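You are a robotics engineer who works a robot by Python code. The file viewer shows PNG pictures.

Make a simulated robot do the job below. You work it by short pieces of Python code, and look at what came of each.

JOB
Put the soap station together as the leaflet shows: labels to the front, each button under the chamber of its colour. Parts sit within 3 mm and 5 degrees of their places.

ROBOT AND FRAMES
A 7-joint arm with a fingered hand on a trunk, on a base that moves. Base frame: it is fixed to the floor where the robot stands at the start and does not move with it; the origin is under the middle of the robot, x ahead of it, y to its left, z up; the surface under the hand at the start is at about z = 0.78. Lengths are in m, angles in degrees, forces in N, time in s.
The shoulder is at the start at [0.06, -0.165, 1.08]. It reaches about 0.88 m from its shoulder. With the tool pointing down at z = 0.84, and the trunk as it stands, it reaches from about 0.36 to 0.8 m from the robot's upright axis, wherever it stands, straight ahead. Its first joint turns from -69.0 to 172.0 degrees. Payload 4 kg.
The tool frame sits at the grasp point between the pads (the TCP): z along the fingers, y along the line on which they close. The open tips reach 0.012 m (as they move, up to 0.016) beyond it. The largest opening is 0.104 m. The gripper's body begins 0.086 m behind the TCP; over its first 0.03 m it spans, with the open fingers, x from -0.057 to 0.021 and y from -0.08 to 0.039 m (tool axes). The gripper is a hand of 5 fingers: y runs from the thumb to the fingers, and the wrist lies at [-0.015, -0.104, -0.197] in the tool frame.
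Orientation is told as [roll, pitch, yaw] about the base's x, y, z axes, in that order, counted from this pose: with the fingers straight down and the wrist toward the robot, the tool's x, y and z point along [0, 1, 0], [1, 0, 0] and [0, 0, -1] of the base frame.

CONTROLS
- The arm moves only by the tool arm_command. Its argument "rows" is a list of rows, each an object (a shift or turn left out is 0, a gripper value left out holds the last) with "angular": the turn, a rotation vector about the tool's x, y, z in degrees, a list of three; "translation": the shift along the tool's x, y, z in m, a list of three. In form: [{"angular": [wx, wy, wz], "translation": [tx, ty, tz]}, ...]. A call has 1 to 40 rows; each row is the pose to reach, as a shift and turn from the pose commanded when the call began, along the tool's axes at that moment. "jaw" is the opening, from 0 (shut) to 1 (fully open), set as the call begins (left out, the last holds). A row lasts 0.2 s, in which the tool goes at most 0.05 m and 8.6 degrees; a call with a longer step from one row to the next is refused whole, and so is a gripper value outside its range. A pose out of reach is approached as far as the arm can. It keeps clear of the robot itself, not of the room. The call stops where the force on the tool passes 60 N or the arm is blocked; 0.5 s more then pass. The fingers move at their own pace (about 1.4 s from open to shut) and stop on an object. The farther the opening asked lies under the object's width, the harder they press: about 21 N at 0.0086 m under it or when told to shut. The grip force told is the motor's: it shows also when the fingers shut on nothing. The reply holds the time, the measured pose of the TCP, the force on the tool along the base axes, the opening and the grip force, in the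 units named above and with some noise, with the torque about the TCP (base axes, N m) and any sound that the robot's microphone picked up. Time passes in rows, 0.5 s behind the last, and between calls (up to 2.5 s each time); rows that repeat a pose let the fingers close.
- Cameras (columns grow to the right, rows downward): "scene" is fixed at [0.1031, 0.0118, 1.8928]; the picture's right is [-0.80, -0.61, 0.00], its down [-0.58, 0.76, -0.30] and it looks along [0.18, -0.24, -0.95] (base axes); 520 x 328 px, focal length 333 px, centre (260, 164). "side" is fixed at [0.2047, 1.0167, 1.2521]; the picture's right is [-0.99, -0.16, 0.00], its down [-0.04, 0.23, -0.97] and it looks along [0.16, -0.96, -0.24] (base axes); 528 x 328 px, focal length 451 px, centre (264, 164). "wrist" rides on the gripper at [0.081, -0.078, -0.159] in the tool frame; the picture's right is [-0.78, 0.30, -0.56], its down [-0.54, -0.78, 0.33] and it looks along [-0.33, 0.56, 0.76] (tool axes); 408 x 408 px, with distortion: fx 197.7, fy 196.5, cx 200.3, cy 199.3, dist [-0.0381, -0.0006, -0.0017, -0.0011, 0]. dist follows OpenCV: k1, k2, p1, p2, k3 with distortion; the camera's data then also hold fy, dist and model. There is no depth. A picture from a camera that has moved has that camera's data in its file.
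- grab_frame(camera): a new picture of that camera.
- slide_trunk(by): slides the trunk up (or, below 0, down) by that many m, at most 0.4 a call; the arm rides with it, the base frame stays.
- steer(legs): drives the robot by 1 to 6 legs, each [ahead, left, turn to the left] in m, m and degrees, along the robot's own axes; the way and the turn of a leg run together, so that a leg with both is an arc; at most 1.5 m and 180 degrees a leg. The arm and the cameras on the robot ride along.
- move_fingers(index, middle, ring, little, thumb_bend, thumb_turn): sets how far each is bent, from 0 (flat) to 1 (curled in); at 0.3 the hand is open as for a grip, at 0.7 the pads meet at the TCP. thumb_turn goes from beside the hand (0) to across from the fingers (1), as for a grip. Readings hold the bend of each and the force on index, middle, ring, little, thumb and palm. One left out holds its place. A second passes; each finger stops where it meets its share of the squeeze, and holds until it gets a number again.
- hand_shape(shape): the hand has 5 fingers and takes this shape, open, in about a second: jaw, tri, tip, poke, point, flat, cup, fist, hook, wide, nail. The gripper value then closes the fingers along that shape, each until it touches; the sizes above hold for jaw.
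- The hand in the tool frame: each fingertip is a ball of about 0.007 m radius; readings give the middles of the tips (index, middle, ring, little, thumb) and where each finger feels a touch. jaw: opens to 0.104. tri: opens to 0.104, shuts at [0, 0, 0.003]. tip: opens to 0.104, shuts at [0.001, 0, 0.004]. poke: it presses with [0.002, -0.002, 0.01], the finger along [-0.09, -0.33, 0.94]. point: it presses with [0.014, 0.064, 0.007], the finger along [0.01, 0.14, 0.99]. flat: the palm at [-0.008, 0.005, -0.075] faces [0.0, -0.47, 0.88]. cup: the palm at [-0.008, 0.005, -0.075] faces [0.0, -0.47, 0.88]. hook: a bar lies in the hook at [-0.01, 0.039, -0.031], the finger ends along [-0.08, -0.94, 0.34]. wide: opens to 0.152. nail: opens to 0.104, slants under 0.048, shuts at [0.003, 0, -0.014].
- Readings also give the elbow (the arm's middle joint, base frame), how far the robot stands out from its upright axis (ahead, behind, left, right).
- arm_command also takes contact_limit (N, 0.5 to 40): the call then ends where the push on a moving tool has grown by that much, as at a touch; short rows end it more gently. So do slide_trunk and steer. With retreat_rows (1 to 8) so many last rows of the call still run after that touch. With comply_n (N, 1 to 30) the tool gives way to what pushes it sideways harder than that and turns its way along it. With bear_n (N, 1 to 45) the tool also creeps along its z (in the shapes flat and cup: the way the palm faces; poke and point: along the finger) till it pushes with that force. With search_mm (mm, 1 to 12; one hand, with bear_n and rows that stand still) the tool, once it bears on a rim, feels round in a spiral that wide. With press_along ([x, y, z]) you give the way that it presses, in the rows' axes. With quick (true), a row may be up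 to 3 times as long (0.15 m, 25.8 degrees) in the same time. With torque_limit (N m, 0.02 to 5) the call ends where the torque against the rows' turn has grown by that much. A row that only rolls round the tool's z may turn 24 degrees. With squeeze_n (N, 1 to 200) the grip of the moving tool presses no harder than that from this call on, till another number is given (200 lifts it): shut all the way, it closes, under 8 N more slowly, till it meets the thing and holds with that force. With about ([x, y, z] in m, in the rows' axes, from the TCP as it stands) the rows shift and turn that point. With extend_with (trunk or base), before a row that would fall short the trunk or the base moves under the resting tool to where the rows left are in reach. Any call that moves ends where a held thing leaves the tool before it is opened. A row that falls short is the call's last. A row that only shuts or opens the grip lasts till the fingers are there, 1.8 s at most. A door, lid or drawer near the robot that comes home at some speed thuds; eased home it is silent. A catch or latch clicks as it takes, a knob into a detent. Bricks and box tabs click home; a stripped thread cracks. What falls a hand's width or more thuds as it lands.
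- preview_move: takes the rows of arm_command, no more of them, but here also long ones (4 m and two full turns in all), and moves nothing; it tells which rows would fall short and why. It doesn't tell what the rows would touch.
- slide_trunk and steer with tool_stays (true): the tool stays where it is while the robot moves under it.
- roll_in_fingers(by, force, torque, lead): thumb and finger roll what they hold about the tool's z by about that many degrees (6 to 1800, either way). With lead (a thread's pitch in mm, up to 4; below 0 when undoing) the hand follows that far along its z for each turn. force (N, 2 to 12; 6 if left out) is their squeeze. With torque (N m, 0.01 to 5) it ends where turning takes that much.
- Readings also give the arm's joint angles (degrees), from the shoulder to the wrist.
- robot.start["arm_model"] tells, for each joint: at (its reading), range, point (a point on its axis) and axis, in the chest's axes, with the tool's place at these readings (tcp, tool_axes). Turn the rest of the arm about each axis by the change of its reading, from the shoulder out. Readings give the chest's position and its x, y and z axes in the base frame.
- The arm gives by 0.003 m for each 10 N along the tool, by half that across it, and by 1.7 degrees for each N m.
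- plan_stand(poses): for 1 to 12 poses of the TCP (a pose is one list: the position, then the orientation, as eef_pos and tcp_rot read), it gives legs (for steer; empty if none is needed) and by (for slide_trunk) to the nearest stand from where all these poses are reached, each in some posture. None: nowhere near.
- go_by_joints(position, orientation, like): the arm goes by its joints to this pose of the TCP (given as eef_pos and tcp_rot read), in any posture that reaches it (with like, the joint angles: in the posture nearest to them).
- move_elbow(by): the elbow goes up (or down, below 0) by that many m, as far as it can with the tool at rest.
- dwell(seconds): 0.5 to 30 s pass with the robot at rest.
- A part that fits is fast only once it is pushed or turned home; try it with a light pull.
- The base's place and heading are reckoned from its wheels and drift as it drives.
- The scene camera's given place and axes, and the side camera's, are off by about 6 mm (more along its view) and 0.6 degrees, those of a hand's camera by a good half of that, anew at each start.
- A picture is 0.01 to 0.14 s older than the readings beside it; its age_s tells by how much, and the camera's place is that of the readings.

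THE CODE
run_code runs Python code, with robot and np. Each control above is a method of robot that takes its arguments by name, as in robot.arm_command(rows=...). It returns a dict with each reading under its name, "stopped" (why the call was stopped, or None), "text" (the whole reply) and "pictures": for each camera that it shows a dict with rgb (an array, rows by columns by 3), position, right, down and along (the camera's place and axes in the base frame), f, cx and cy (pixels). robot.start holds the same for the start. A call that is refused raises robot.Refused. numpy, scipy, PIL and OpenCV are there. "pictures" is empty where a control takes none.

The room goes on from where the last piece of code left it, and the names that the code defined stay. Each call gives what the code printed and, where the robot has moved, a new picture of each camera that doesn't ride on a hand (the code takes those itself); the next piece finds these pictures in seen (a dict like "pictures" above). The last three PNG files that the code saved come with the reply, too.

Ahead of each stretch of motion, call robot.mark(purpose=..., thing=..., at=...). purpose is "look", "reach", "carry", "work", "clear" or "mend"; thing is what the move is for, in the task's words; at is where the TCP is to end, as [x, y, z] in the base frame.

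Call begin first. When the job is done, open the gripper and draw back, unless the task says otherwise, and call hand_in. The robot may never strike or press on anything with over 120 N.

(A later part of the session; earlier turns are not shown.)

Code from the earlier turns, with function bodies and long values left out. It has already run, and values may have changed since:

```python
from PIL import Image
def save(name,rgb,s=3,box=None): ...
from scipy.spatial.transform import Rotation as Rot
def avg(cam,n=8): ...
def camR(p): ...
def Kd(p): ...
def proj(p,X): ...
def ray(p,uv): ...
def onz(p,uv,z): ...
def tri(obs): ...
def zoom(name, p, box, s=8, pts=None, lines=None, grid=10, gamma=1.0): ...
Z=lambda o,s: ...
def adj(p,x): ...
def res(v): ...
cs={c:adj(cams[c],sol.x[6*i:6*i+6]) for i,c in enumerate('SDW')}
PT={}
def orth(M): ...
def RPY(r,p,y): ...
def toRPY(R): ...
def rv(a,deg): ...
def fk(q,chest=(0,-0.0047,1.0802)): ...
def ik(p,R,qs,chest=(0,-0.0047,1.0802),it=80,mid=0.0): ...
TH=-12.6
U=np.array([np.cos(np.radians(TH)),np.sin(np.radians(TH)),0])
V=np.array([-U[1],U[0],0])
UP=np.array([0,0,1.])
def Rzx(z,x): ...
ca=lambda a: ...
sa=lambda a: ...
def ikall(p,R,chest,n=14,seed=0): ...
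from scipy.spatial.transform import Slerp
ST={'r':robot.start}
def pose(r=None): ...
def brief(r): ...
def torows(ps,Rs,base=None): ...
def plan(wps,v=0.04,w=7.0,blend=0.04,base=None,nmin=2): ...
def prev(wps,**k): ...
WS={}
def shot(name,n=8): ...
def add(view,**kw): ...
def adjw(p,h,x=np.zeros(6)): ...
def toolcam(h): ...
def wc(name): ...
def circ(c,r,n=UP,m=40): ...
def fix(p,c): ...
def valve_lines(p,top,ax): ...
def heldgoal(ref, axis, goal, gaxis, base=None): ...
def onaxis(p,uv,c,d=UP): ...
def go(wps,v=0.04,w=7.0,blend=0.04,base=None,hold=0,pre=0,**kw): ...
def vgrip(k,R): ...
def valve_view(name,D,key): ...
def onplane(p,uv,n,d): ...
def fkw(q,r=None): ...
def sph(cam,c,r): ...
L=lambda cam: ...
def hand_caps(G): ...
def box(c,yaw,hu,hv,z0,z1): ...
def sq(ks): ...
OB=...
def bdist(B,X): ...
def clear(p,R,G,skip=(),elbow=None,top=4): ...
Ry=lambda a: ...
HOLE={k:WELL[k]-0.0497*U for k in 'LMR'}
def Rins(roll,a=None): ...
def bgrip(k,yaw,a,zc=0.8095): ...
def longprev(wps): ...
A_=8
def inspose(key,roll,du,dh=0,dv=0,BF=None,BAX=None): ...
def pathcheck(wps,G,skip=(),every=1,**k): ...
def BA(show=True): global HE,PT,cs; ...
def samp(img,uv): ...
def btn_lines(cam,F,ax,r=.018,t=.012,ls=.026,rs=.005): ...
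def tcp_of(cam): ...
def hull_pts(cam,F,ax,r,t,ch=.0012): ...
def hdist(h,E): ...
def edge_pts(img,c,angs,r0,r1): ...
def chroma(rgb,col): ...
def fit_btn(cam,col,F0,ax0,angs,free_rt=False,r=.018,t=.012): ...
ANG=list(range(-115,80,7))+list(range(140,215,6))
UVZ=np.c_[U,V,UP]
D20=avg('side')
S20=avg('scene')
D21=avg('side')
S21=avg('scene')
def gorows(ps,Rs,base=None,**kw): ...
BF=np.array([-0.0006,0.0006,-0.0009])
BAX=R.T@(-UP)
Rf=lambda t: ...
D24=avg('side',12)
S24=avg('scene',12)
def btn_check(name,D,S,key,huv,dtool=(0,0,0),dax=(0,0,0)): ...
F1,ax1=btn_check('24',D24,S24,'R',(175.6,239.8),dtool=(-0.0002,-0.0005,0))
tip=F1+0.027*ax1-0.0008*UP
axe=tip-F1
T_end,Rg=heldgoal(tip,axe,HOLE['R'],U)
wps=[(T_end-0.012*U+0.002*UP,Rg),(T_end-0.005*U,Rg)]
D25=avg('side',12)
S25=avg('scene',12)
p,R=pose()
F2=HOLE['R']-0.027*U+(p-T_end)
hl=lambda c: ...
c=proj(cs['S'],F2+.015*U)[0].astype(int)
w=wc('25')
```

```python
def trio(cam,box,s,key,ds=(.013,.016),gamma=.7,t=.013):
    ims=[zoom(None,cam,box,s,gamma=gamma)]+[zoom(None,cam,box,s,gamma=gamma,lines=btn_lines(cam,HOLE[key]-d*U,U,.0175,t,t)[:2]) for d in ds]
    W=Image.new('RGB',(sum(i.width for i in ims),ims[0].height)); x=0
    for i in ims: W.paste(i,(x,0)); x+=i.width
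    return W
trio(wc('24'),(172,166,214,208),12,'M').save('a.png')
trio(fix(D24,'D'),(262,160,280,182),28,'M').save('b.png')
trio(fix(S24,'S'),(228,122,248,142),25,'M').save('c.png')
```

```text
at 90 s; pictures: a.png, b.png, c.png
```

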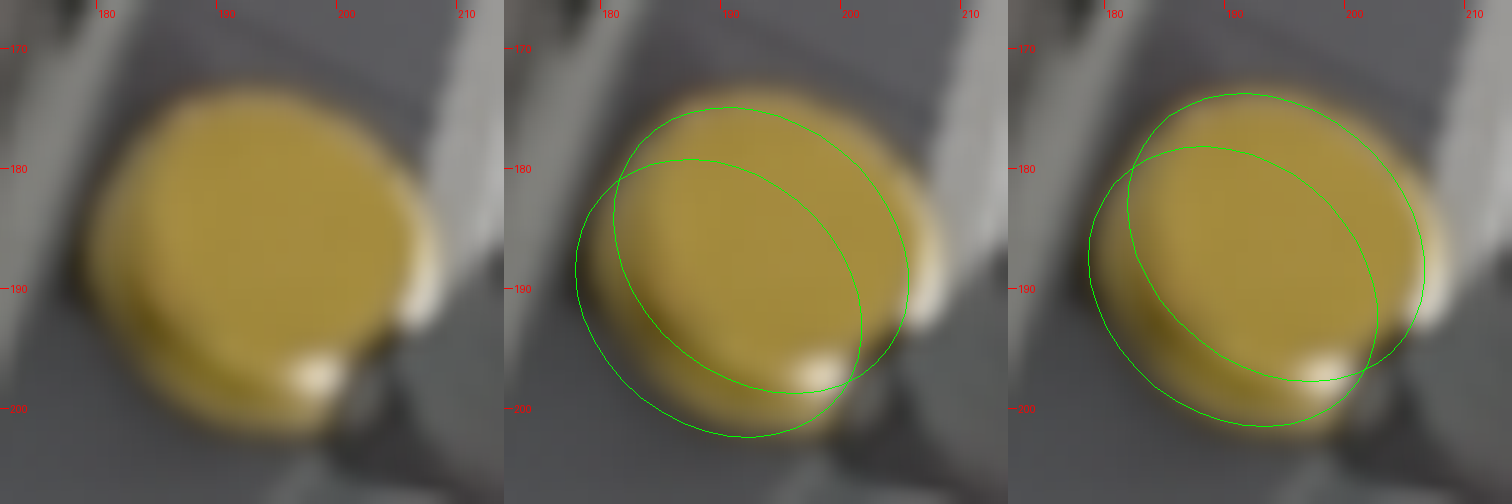

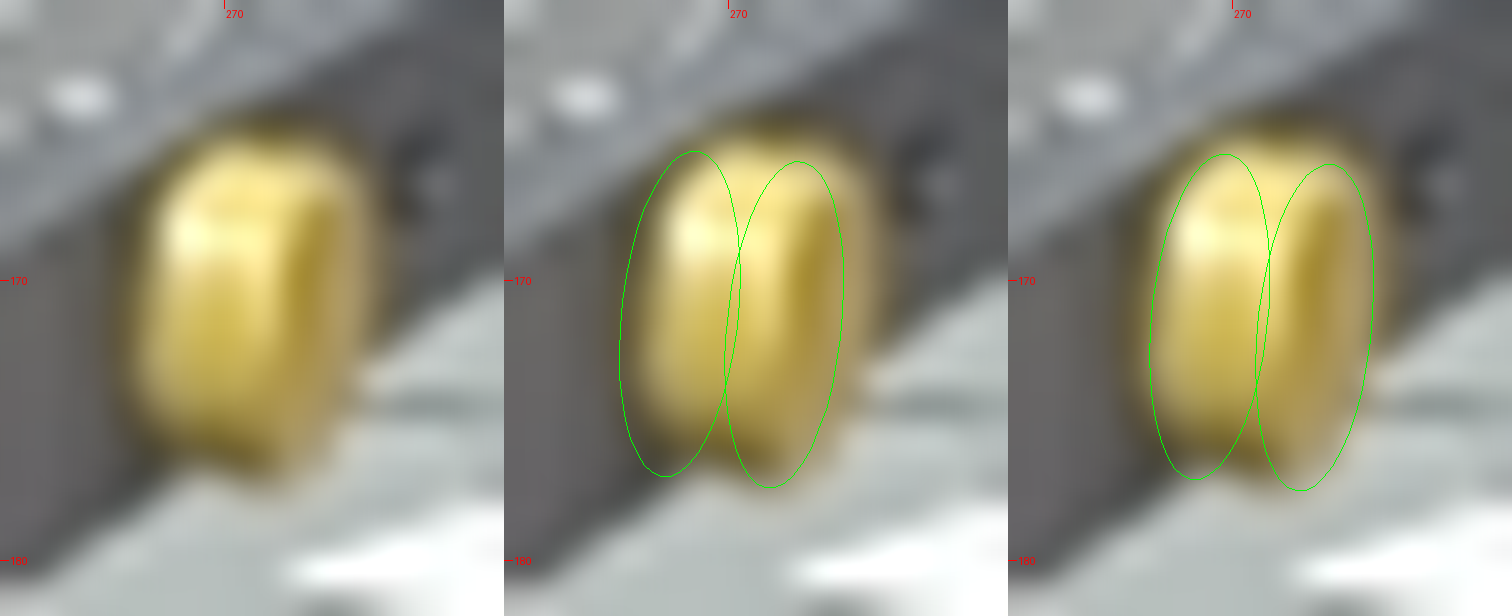

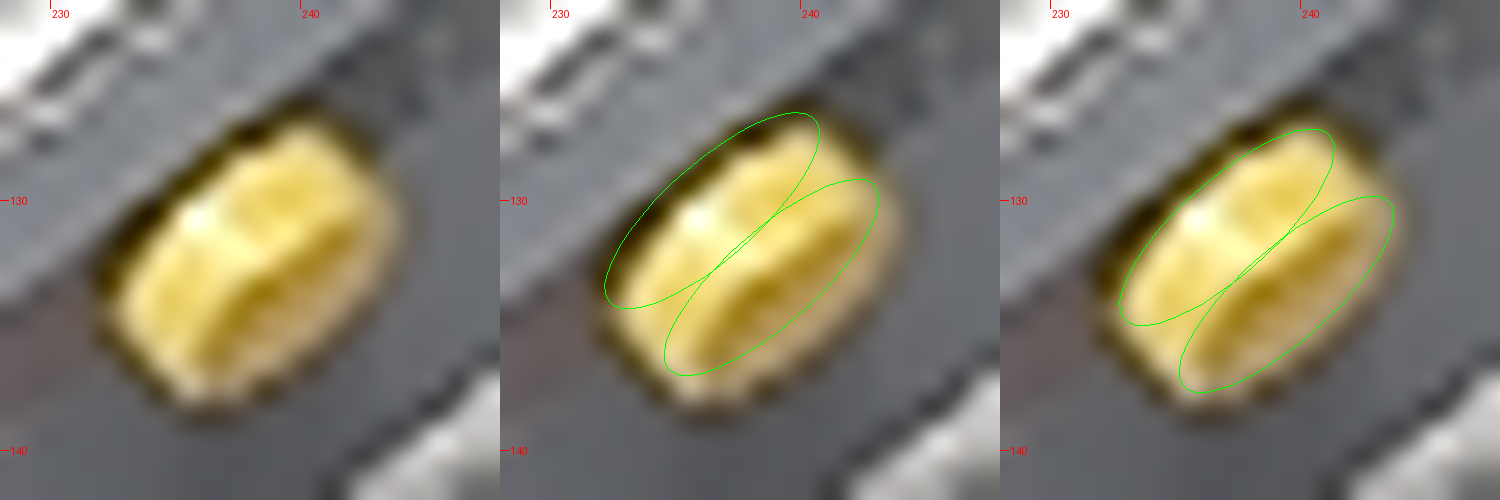

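```python
def side_by(ims,name):
    W=Image.new('RGB',(sum(i.width for i in ims),max(i.height for i in ims))); x=0
    for i in ims: W.paste(i,(x,0)); x+=i.width
    W.save(name)
L=btn_lines(cs['S'],HOLE['M']-.016*U,U,.018,.013,.013)[:2]
side_by([zoom(None,I,(228,122,248,142),25,gamma=.8,lines=L) for I in (S20,S21,S24)],'a.png')
L=btn_lines(cs['D'],HOLE['M']-.016*U,U,.018,.013,.013)[:2]
side_by([zoom(None,I,(262,160,280,182),28,gamma=.8,lines=L) for I in (D20,D21,D24)],'b.png')
side_by([zoom(None,WS[k],(165,205,225,265),8,gamma=.6) for k in ('19','20','21')],'c.png')
for k,uv in [('19',(179.3,314.3)),('20',(184.2,315.6)),('21',(186.8,316.3))]:
    w=wc(k); print(k,(onplane(w,uv,U,HOLE['R']@U)-HOLE['R'])@UVZ,(WS[k]['tcp'][0]+WS[k]['tcp'][1]@[-0.0006,0.0006,-0.0009]-HOLE['M'])@UVZ)
```

```text
19 [-0.     -0.0003  0.0007] [-0.0333 -0.0002 -0.0014]
20 [0.     0.0027 0.0009] [-0.0185  0.0002 -0.0005]
21 [0.     0.0003 0.0013] [-0.0137  0.0011  0.0007]
at 90 s; pictures: a.png, b.png, c.png
```

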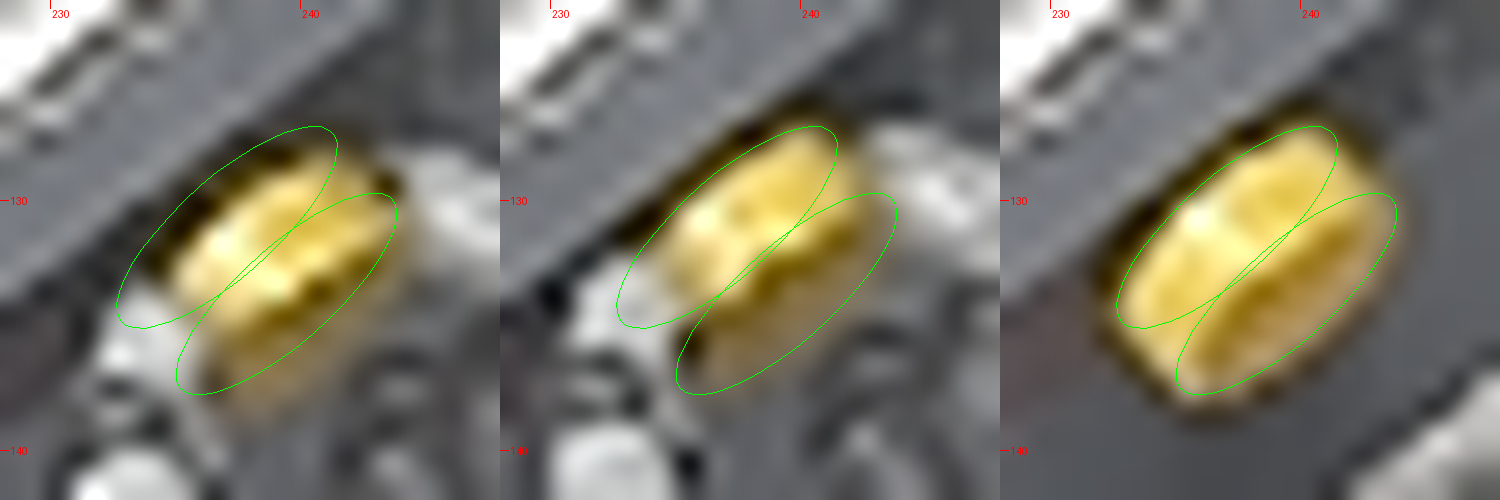

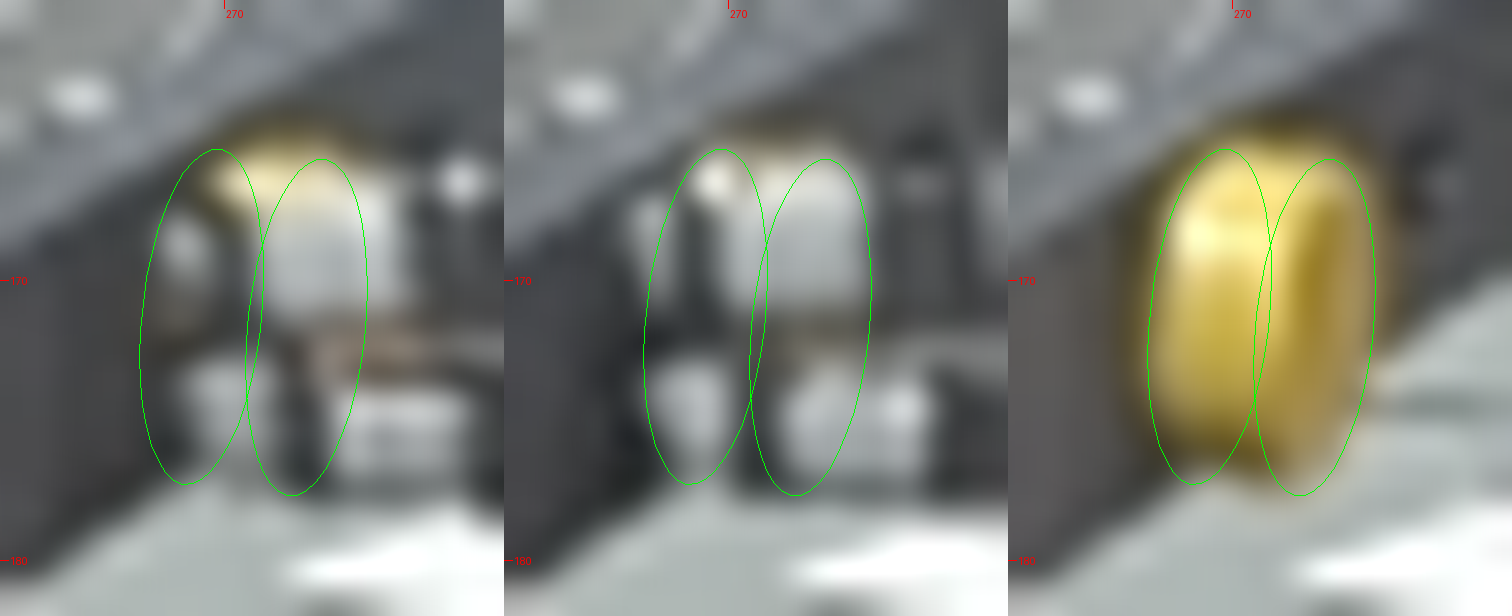

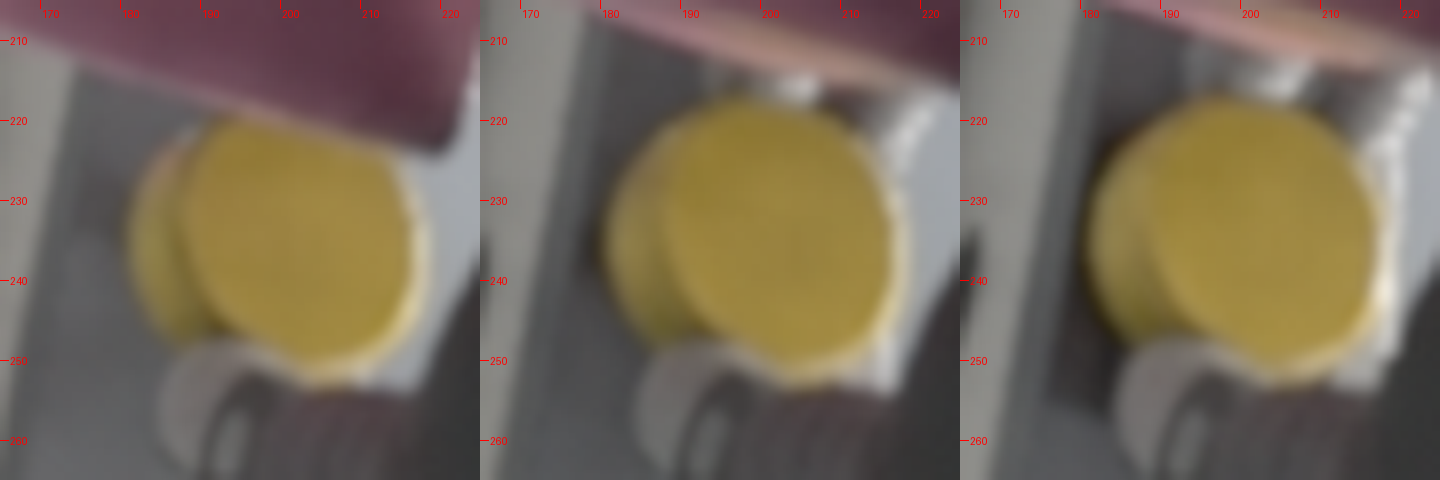

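```python
robot.mark(purpose='work',thing='pink button',at=(T_end+0.0135*U).tolist())
p,R=pose()
r=go([(T_end-0.0025*U,R),(T_end+0.007*U,R)],v=0.002,blend=0.001,contact_limit=7)
print((pose()[0]-T_end)@UVZ, np.array(r['ft_force'])@UVZ)
if r['stopped'] is None and (pose()[0]-T_end)@U>0.005:
    b0=ST['cmd']
    r=go([(T_end+0.018*U,R)],v=0.0018,base=b0,contact_limit=20)
    print((pose()[0]-T_end)@UVZ, np.array(r['ft_force'])@UVZ)
shot('26'); S26=avg('scene')
zoom('a.png',WS['26'],(150,160,260,300),7,gamma=0.6)
zoom('c.png',S26,(228,105,270,145),20,gamma=0.8,lines=btn_lines(cs['S'],HOLE['M']-.016*U,U,.018,.013,.013)[:2]+btn_lines(cs['S'],HOLE['R']-.016*U,U,.018,.013,.013)[:2])
```

```text
t 91.5 pos [0.3726, -0.3345, 0.9087] rot [-83.6, -5.5, 77.2] F [-3.8, 0.1, -0.6] gap 0.0281 grip 16.2 stop stopped in row 7: the force on the tool changed by as much as was asked; the commanded pose now lies on the row's line, as far along as the tool got
   q [-46.8, 81.4, -20.7, 110.4, -113.7, -56.4, 84.9] elbow [0.0275, -0.5013, 1.2088] ff [8.0, 7.0, 0.0, 0.0, 15.0, 0.0]
   * touch: [[0.0076, 0.0169, 0.0039], [-0.0074, 0.0162, 0.0044], -, -, [-0.0007, -0.0185, 0.0027]]
   * joints allow a turn about the tool's z of: [130.0, -80.0]
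[-0.0007  0.     -0.0004] [-3.7303 -0.7314 -0.6   ]
at 92 s; pictures: scene, side, a.png, c.png
```

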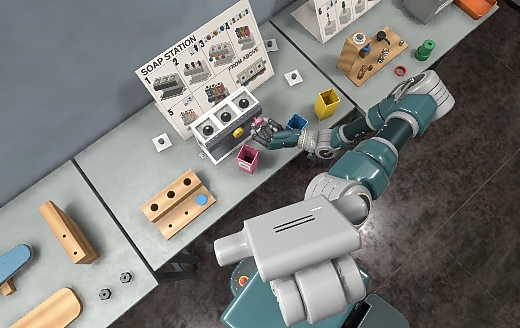

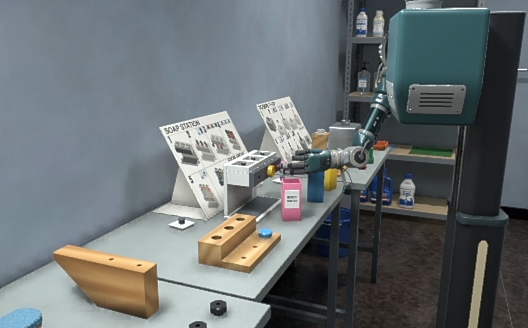

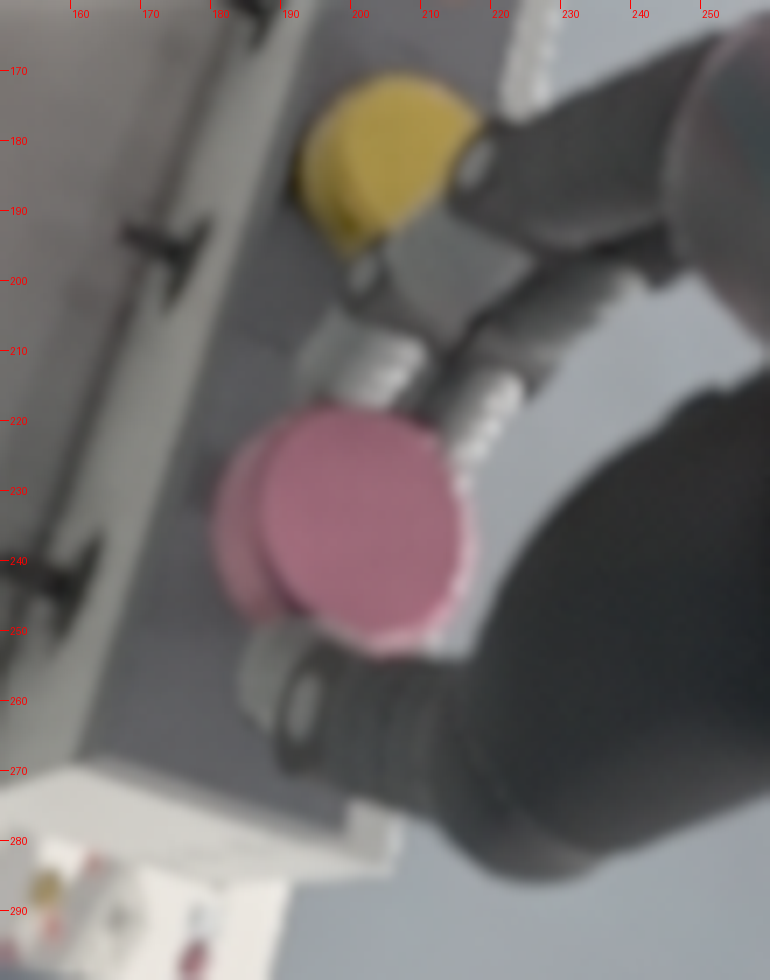

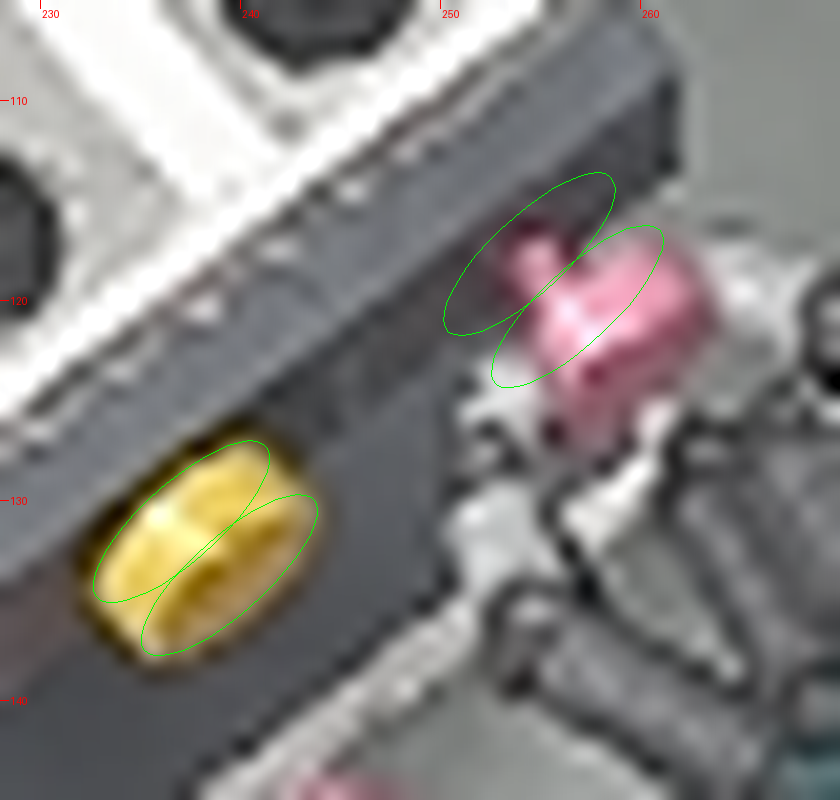

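```python
D26=avg('side',24); S26=avg('scene',24); shot('26',16)
F2=HOLE['R']-0.028*U
hl=lambda c:[proj(c,circ(HOLE['R'],.006,U))]
c=proj(cs['D'],F2+.018*U)[0].astype(int); bx=(c[0]-9,c[1]-9,c[0]+10,c[1]+10)
side_by([zoom(None,D26,bx,36,gamma=0.7),zoom(None,D26,bx,36,gamma=0.7,lines=btn_lines(cs['D'],F2,U,.0175,.013,.028)+hl(cs['D']))],'b.png')
c=proj(cs['S'],F2+.015*U)[0].astype(int); bx=(c[0]-9,c[1]-9,c[0]+11,c[1]+11)
side_by([zoom(None,S26,bx,36,gamma=0.8),zoom(None,S26,bx,36,gamma=0.8,lines=btn_lines(cs['S'],F2,U,.0175,.013,.028)+hl(cs['S']))],'c.png')
fc=lambda v,h:HOLE['R']+v*V+h*UP
def fasc(w): return [proj(w,np.linspace(fc(.1,-.0197),fc(-.0355,-.0197),20)),proj(w,np.linspace(fc(-.0355,-.0197),fc(-.0355,.0197),20)),proj(w,np.linspace(fc(.1,.0197),fc(-.0355,.0197),20))]
side_by([zoom(None,wc(k),(145,165,225,290),9,gamma=.6,lines=fasc(wc(k))+btn_lines(wc(k),HOLE['M']-.016*U,U,.0175,.013,.013)[:2]+(btn_lines(wc(k),F2,U,.0175,.013,.028) if k=='26' else hl(wc(k)))) for k in ('24','26')],'a.png')
```

```text
at 92 s; pictures: b.png, c.png, a.png
```

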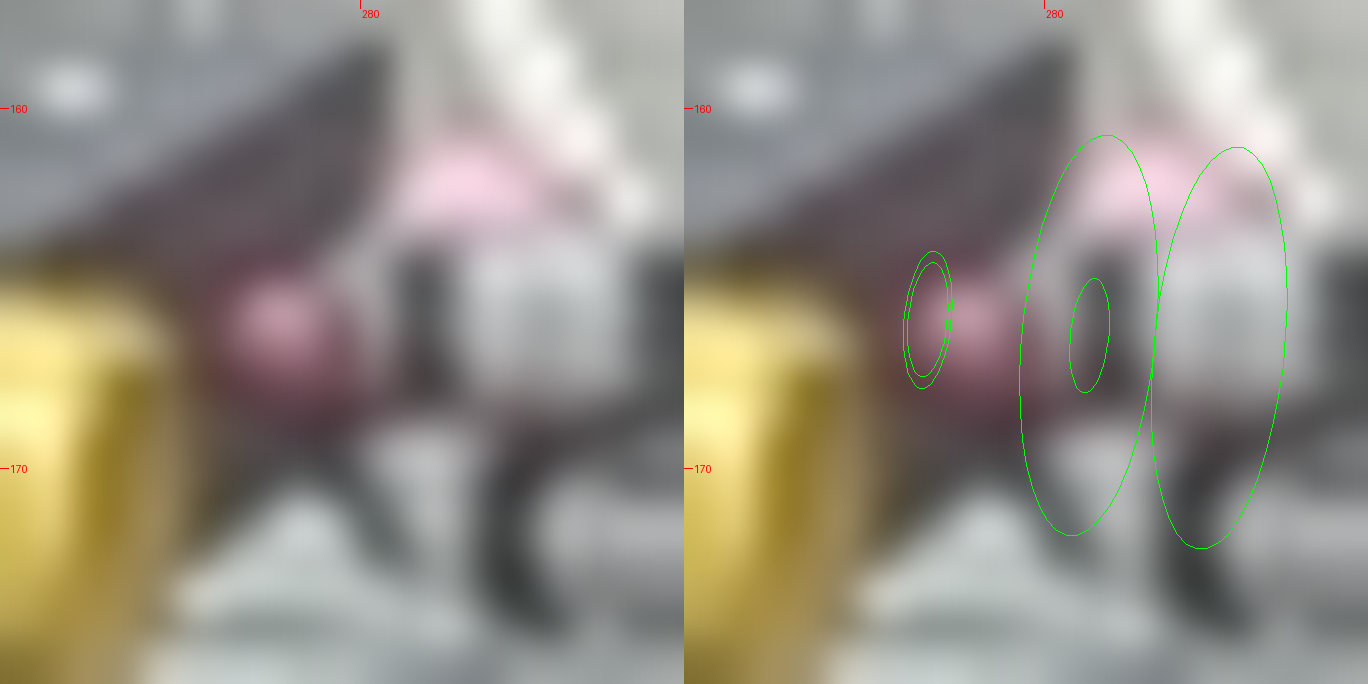

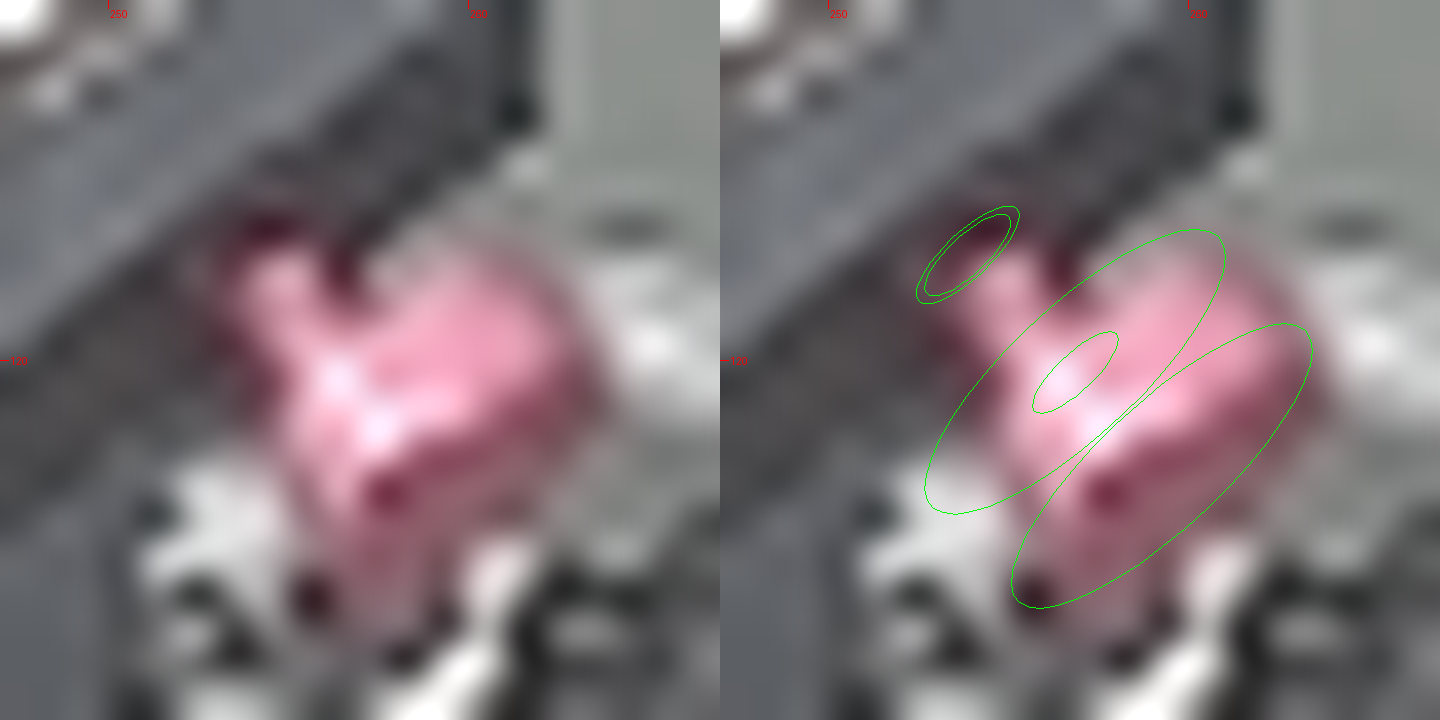

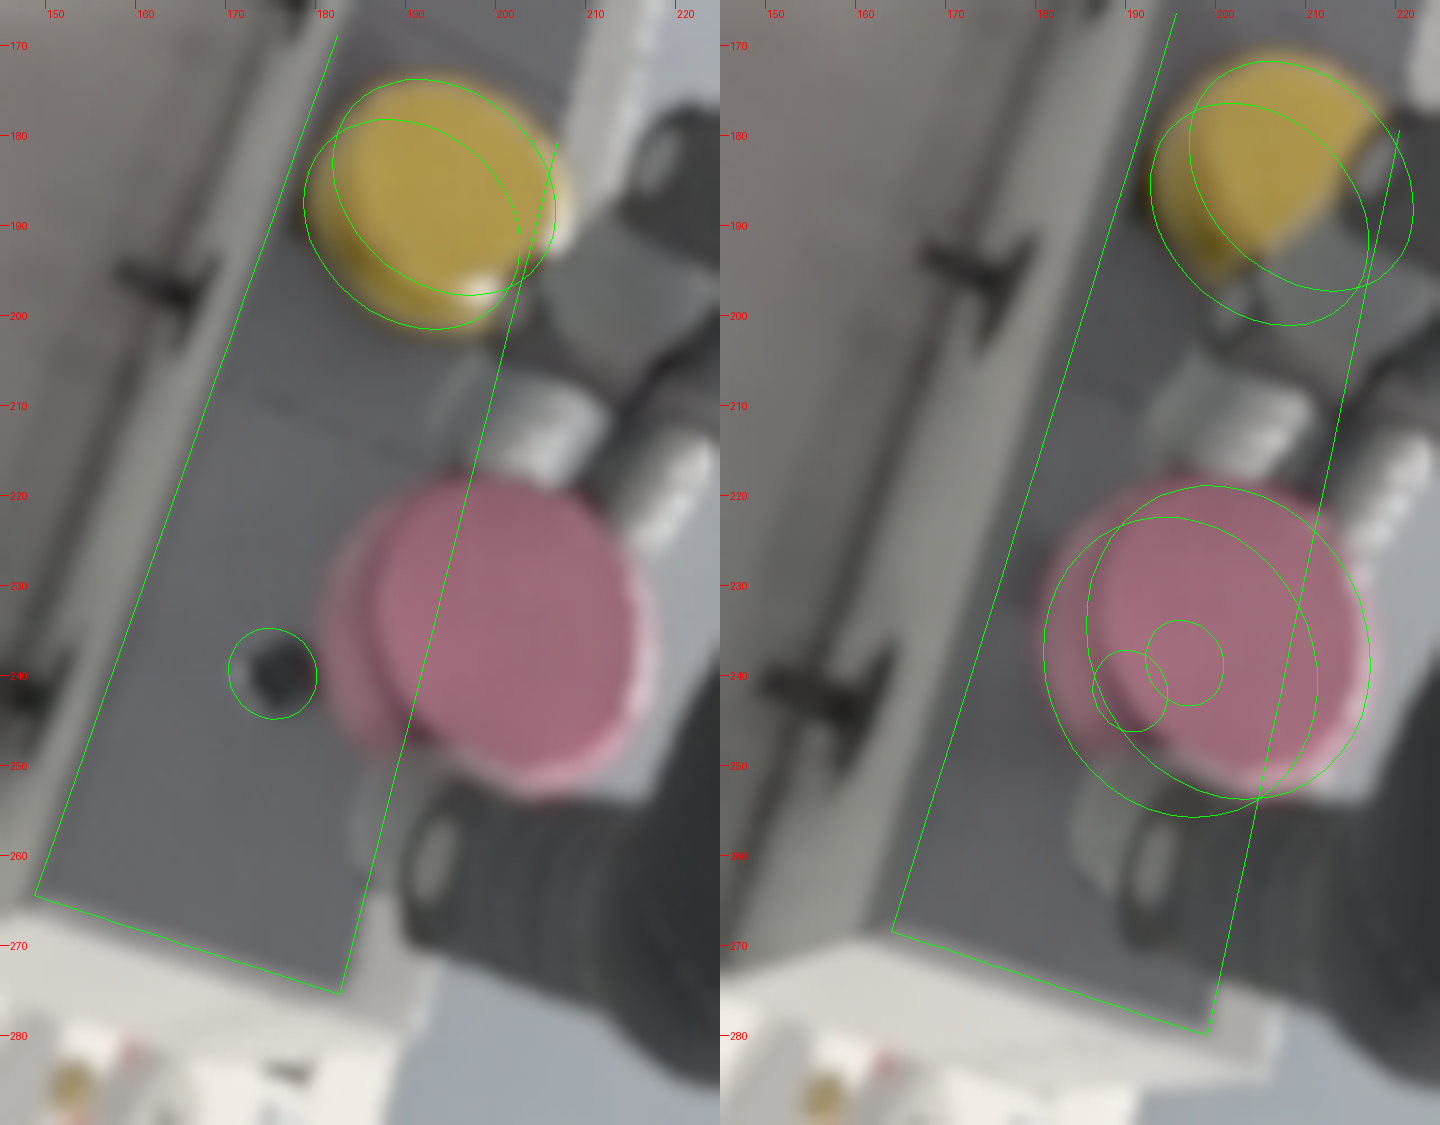

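```python
robot.mark(purpose='work',thing='pink button',at=(T_end+0.0135*U).tolist())
p,R=pose(); T2=T_end+0.0012*UP-0.0003*V
base=(p+0.001*U,R)
ps=[p-0.001*U+0.0006*UP,T2-0.002*U,T2-0.001*U]+[T2+d*U for d in (0.0005,0.002,0.004,0.006,0.007)]
r=gorows(ps,[R]*len(ps),base=base,contact_limit=7)
print((pose()[0]-T_end)@UVZ, np.array(r['ft_force'])@UVZ)
if (pose()[0]-T_end)@U>0.004:
    b0=ST['cmd'] if r['stopped'] is None else pose()
    r=go([(b0[0]+(0.018-(b0[0]-T_end)@U)*U,R)],v=0.0018,base=b0,contact_limit=20)
    print((pose()[0]-T_end)@UVZ, np.array(r['ft_force'])@UVZ)
shot('27'); S27=avg('scene')
zoom('a.png',WS['27'],(150,160,260,300),7,gamma=0.6)
zoom('c.png',S27,(228,105,270,145),20,gamma=0.8,lines=btn_lines(cs['S'],HOLE['M']-.016*U,U,.018,.013,.013)[:2]+btn_lines(cs['S'],HOLE['R']-.016*U,U,.018,.013,.013)[:2])
```

```text
t 93.5 pos [0.3789, -0.3362, 0.9097] rot [-83.7, -5.4, 77.2] F [-2.9, 0.9, 0.9] gap 0.028 grip 16.2 stop None
   q [-46.0, 81.5, -20.5, 110.0, -113.8, -55.7, 85.6] elbow [0.0346, -0.5036, 1.2121] ff [8.3, 7.5, 0.0, 0.0, 14.1, 0.0]
   * touch: [[0.0084, 0.0159, 0.0036], [-0.0069, 0.0171, 0.0042], -, -, [-0.0001, -0.0183, 0.0031]]
   * joints allow a turn about the tool's z of: [130.0, -90.0]
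[ 0.0058 -0.0002  0.0006] [-3.0265  0.2457  0.9   ]
t 95.5 pos [0.3863, -0.3375, 0.9106] rot [-83.6, -5.5, 77.2] F [-8.3, 2.1, 0.9] gap 0.0293 grip 16.6 stop None
   q [-44.0, 80.7, -20.5, 109.3, -114.5, -53.8, 86.9] elbow [0.0306, -0.4963, 1.2083] ff [9.5, 7.9, 0.0, 0.1, 16.0, 0.0]
   * touch: [[0.0077, 0.0158, 0.0025], [-0.0071, 0.0159, 0.0037], -, -, [0.0004, -0.0183, 0.0025]]
   * joints allow a turn about the tool's z of: [130.0, -90.0]
   * heard: snap
[0.0133 0.0001 0.0015] [-8.5582  0.2388  0.9   ]
at 96 s; pictures: scene, side, a.png, c.png
```

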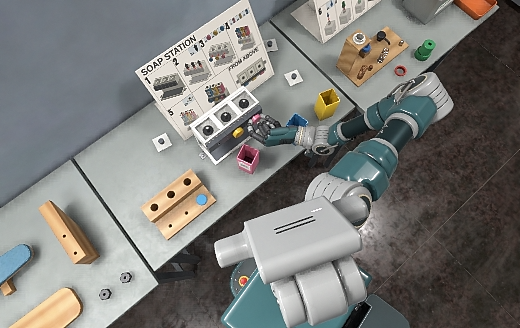

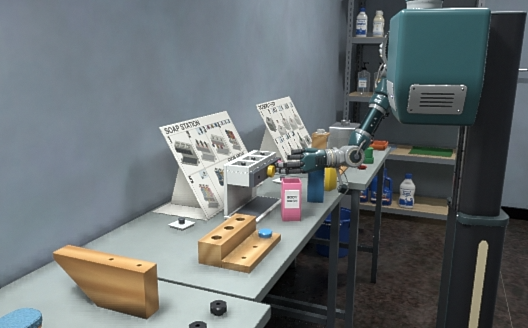

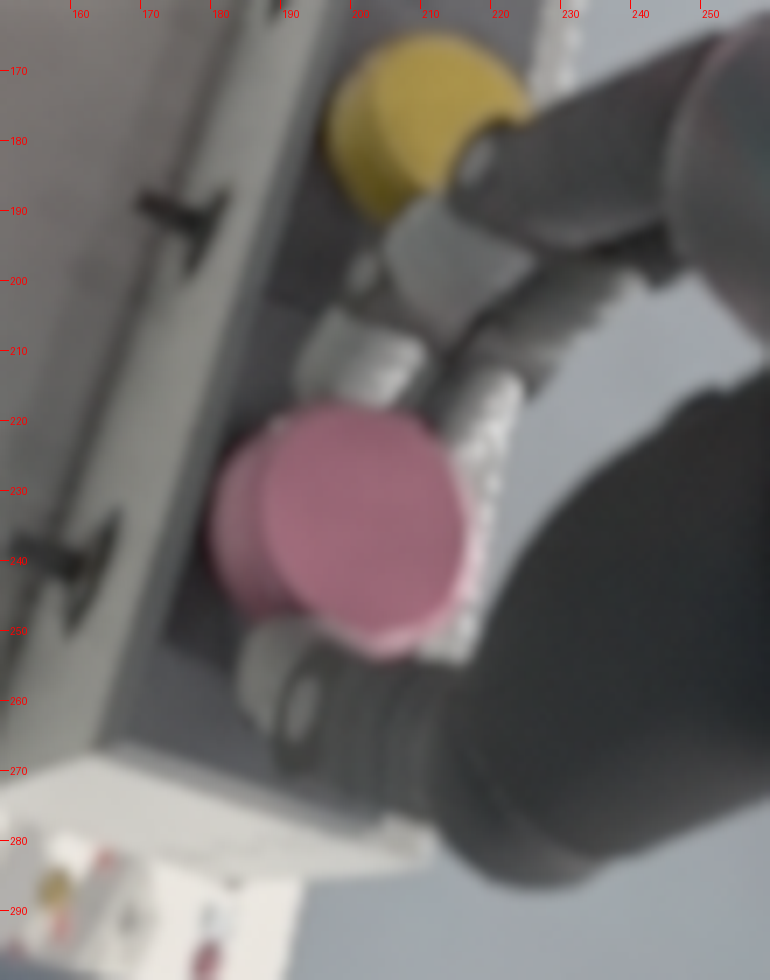

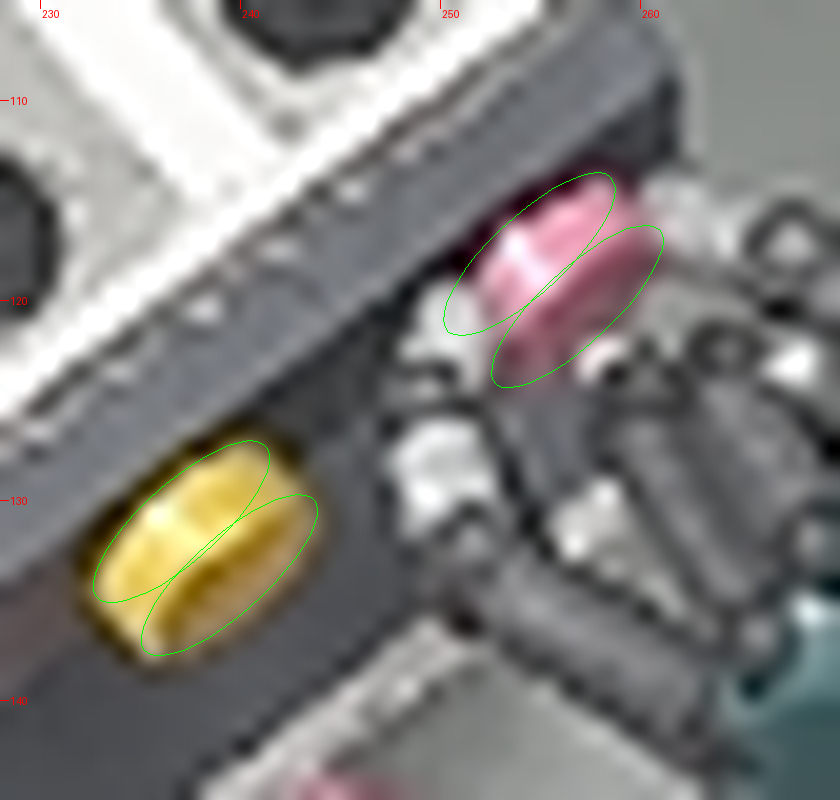

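```python
OB['btnM']=box(HOLE['M']-.008*U,TH,.008,.018,.893,.930); OB['btnR']=box(HOLE['R']-.008*U,TH,.008,.018,.893,.930)
p,R=pose(); base=ST['cmd']; pB,RB=bgrip('bB',100,A_); pB=pB+RB@[-0.0015,-0.0005,0]; pB[2]=0.8123
sl=Slerp([0,1],Rot.from_matrix([RB,R])); Rf=lambda t:sl([t]).as_matrix()[0]
q1=p-0.019*U
wps=[(p-0.032*U+0.014*UP+0.004*V,R),(p-0.035*U+0.034*UP+0.05*V,R),([0.378,-0.16,0.947],Rf(0.93)),([0.384,-0.065,0.915],Rf(0.55)),(pB+[0,0,.06],RB),(pB+[0,0,.025],RB)]
bl=[0.008,0.02,0.05,0.04,0.02]
pathcheck([(q1,R)]+wps+[(pB,RB)],0.048,skip=('bB','btnR'),blend=[.003]+bl+[.003],v=0.026,w=6.5,every=2)
ps,Rs=plan(wps,blend=bl,v=0.026,w=6.5,base=(q1,R))
ps=[p,p-0.003*U,p-0.010*U,q1]+list(ps); Rs=[R]*4+list(Rs)
print(len(ps),robot.preview_move(rows=torows(ps,Rs,base))['text'])
```

```text
0 [ 0.376 -0.335  0.911] [ -39.   83.  -28.  109. -113.  -57.   86.] 0.0 [ 0.04 -0.5   1.21] [(10.9, 'mid1', 'fascia'), (11.6, 'mid1', 'btnM')]
2 [ 0.359 -0.308  0.933] [ -32.   88.  -41.  117. -106.  -62.   77.] 0.0 [ 0.06 -0.5   1.24] [(19.8, 'idx1', 'btnM'), (21.5, 'mid1', 'btnM')]
4 [ 0.366 -0.259  0.945] [ -23.   85.  -47.  125. -100.  -55.   67.] 0.0 [ 0.05 -0.5   1.22] [(27.4, 'th1', 'btnM'), (28.6, 'idx1', 'btnM')]
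6 [ 0.372 -0.208  0.946] [-16.  79. -50. 130. -91. -47.  55.] 0.0 [ 0.05 -0.5   1.19] [(29.9, 'th1', 'btnM'), (37.7, 'th3', 'pink')]
8 [ 0.377 -0.158  0.942] [-10.  72. -53. 134. -77. -40.  38.] 0.0 [ 0.05 -0.48  1.14] [(38.1, 'th1', 'pink'), (39.3, 'th2', 'pink')]
10 [ 0.38  -0.121  0.934] [  0.  69. -56. 139. -42. -35.  14.] 0.0 [ 0.07 -0.48  1.13] [(51.8, 'th2', 'pink'), (52.3, 'th1', 'pink')]
12 [ 0.383 -0.089  0.922] [ 16.  65. -63. 139.  -8. -38.  -6.] 0.0 [ 0.11 -0.47  1.12] [(64.2, 'th1', 'fascia'), (73.1, 'th2', 'fascia')]
14 [ 0.384 -0.068  0.911] [ 29.  62. -68. 137.  21. -42. -18.] 0.0 [ 0.15 -0.46  1.11] [(67.9, 'idx1', 'step'), (70.6, 'th1', 'step')]
16 [ 0.385 -0.057  0.901] [ 38.  58. -70. 131.  46. -46. -28.] 0.0 [ 0.18 -0.45  1.12] [(58.7, 'th1', 'step'), (61.3, 'mid1', 'step')]
18 [ 0.385 -0.05   0.89 ] [ 44.  54. -71. 123.  67. -52. -38.] 0.0 [ 0.21 -0.43  1.11] [(47.7, 'th1', 'step'), (52.6, 'mid1', 'step')]
20 [ 0.386 -0.044  0.88 ] [ 46.  48. -70. 112.  84. -60. -46.] 0.0 [ 0.23 -0.41  1.1 ] [(37.6, 'th1', 'step'), (46.0, 'mid1', 'step')]
22 [ 0.386 -0.039  0.857] [ 45.  43. -69. 102.  91. -66. -51.] 0.0 [ 0.25 -0.38  1.09] [(21.1, 'th1', 'step'), (30.6, 'th2', 'step')]
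24 [ 0.386 -0.039  0.82 ] [ 41.  41. -68.  98.  89. -65. -55.] 0.0 [ 0.24 -0.37  1.07] [(8.6, 'mid1', 'board'), (9.7, 'th1', 'board')]
25 [ 0.386 -0.039  0.812] [ 40.  40. -68.  97.  88. -65. -56.] 0.0 [ 0.24 -0.37  1.06] [(1.2, 'mid1', 'board'), (2.3, 'th1', 'board')]
29 every row is in reach
fingertips at the last pose, as now bent (base frame): [[0.374, -0.021, 0.834], [0.391, -0.017, 0.832], [0.42, -0.037, 0.899], [0.433, -0.036, 0.902], [0.389, -0.062, 0.835]]
at 96 s; pictures: scene, side
```

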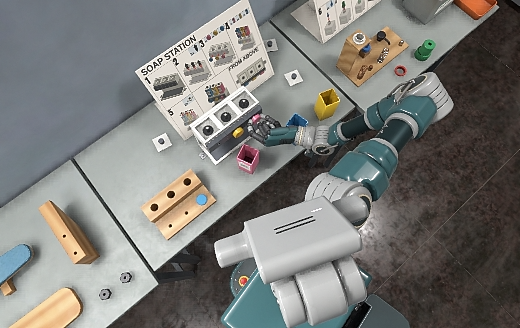

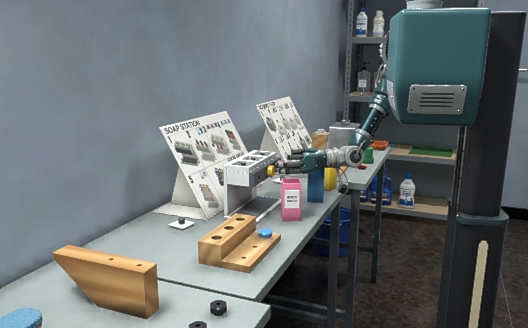

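```python
robot.mark(purpose='reach',thing='blue button',at=pB.tolist())
r=gorows(ps,Rs,base=base,jaw=0.47)
shot('28'); D28=avg('side'); w=wc('28')
p,R=pose(); print(clear(pB,RB,.048,skip=('bB','board','step','table'),elbow=np.array(r['elbow'])-[0,0,.01]))
zoom('b.png',D28,(200,110,340,240),8,gamma=0.8)
zoom('c.png',w,(140,190,240,290),10,lines=[proj(w,circ(PT['bB'],.0175))])
```

```text
t 101.7 pos [0.386, -0.0385, 0.836] rot [7.9, 0.2, 100.2] F [0.2, 0.0, 0.7] gap 0.0476 grip 0.0 stop None
   q [43.2, 42.2, -69.2, 101.2, 88.6, -65.1, -52.5] elbow [0.2422, -0.3802, 1.0754] ff [0.0, 0.1, 0.1, 0.0, 0.1, 0.0]
   * joints allow a turn about the tool's z of: [160.0, -150.0]
[(15.9, 'wrist', 'house'), (25.9, 'fore', 'house'), (31.4, 'j7', 'house'), (31.8, 'wrist', 'fascia')]
at 102 s; pictures: scene, side, b.png, c.png
```

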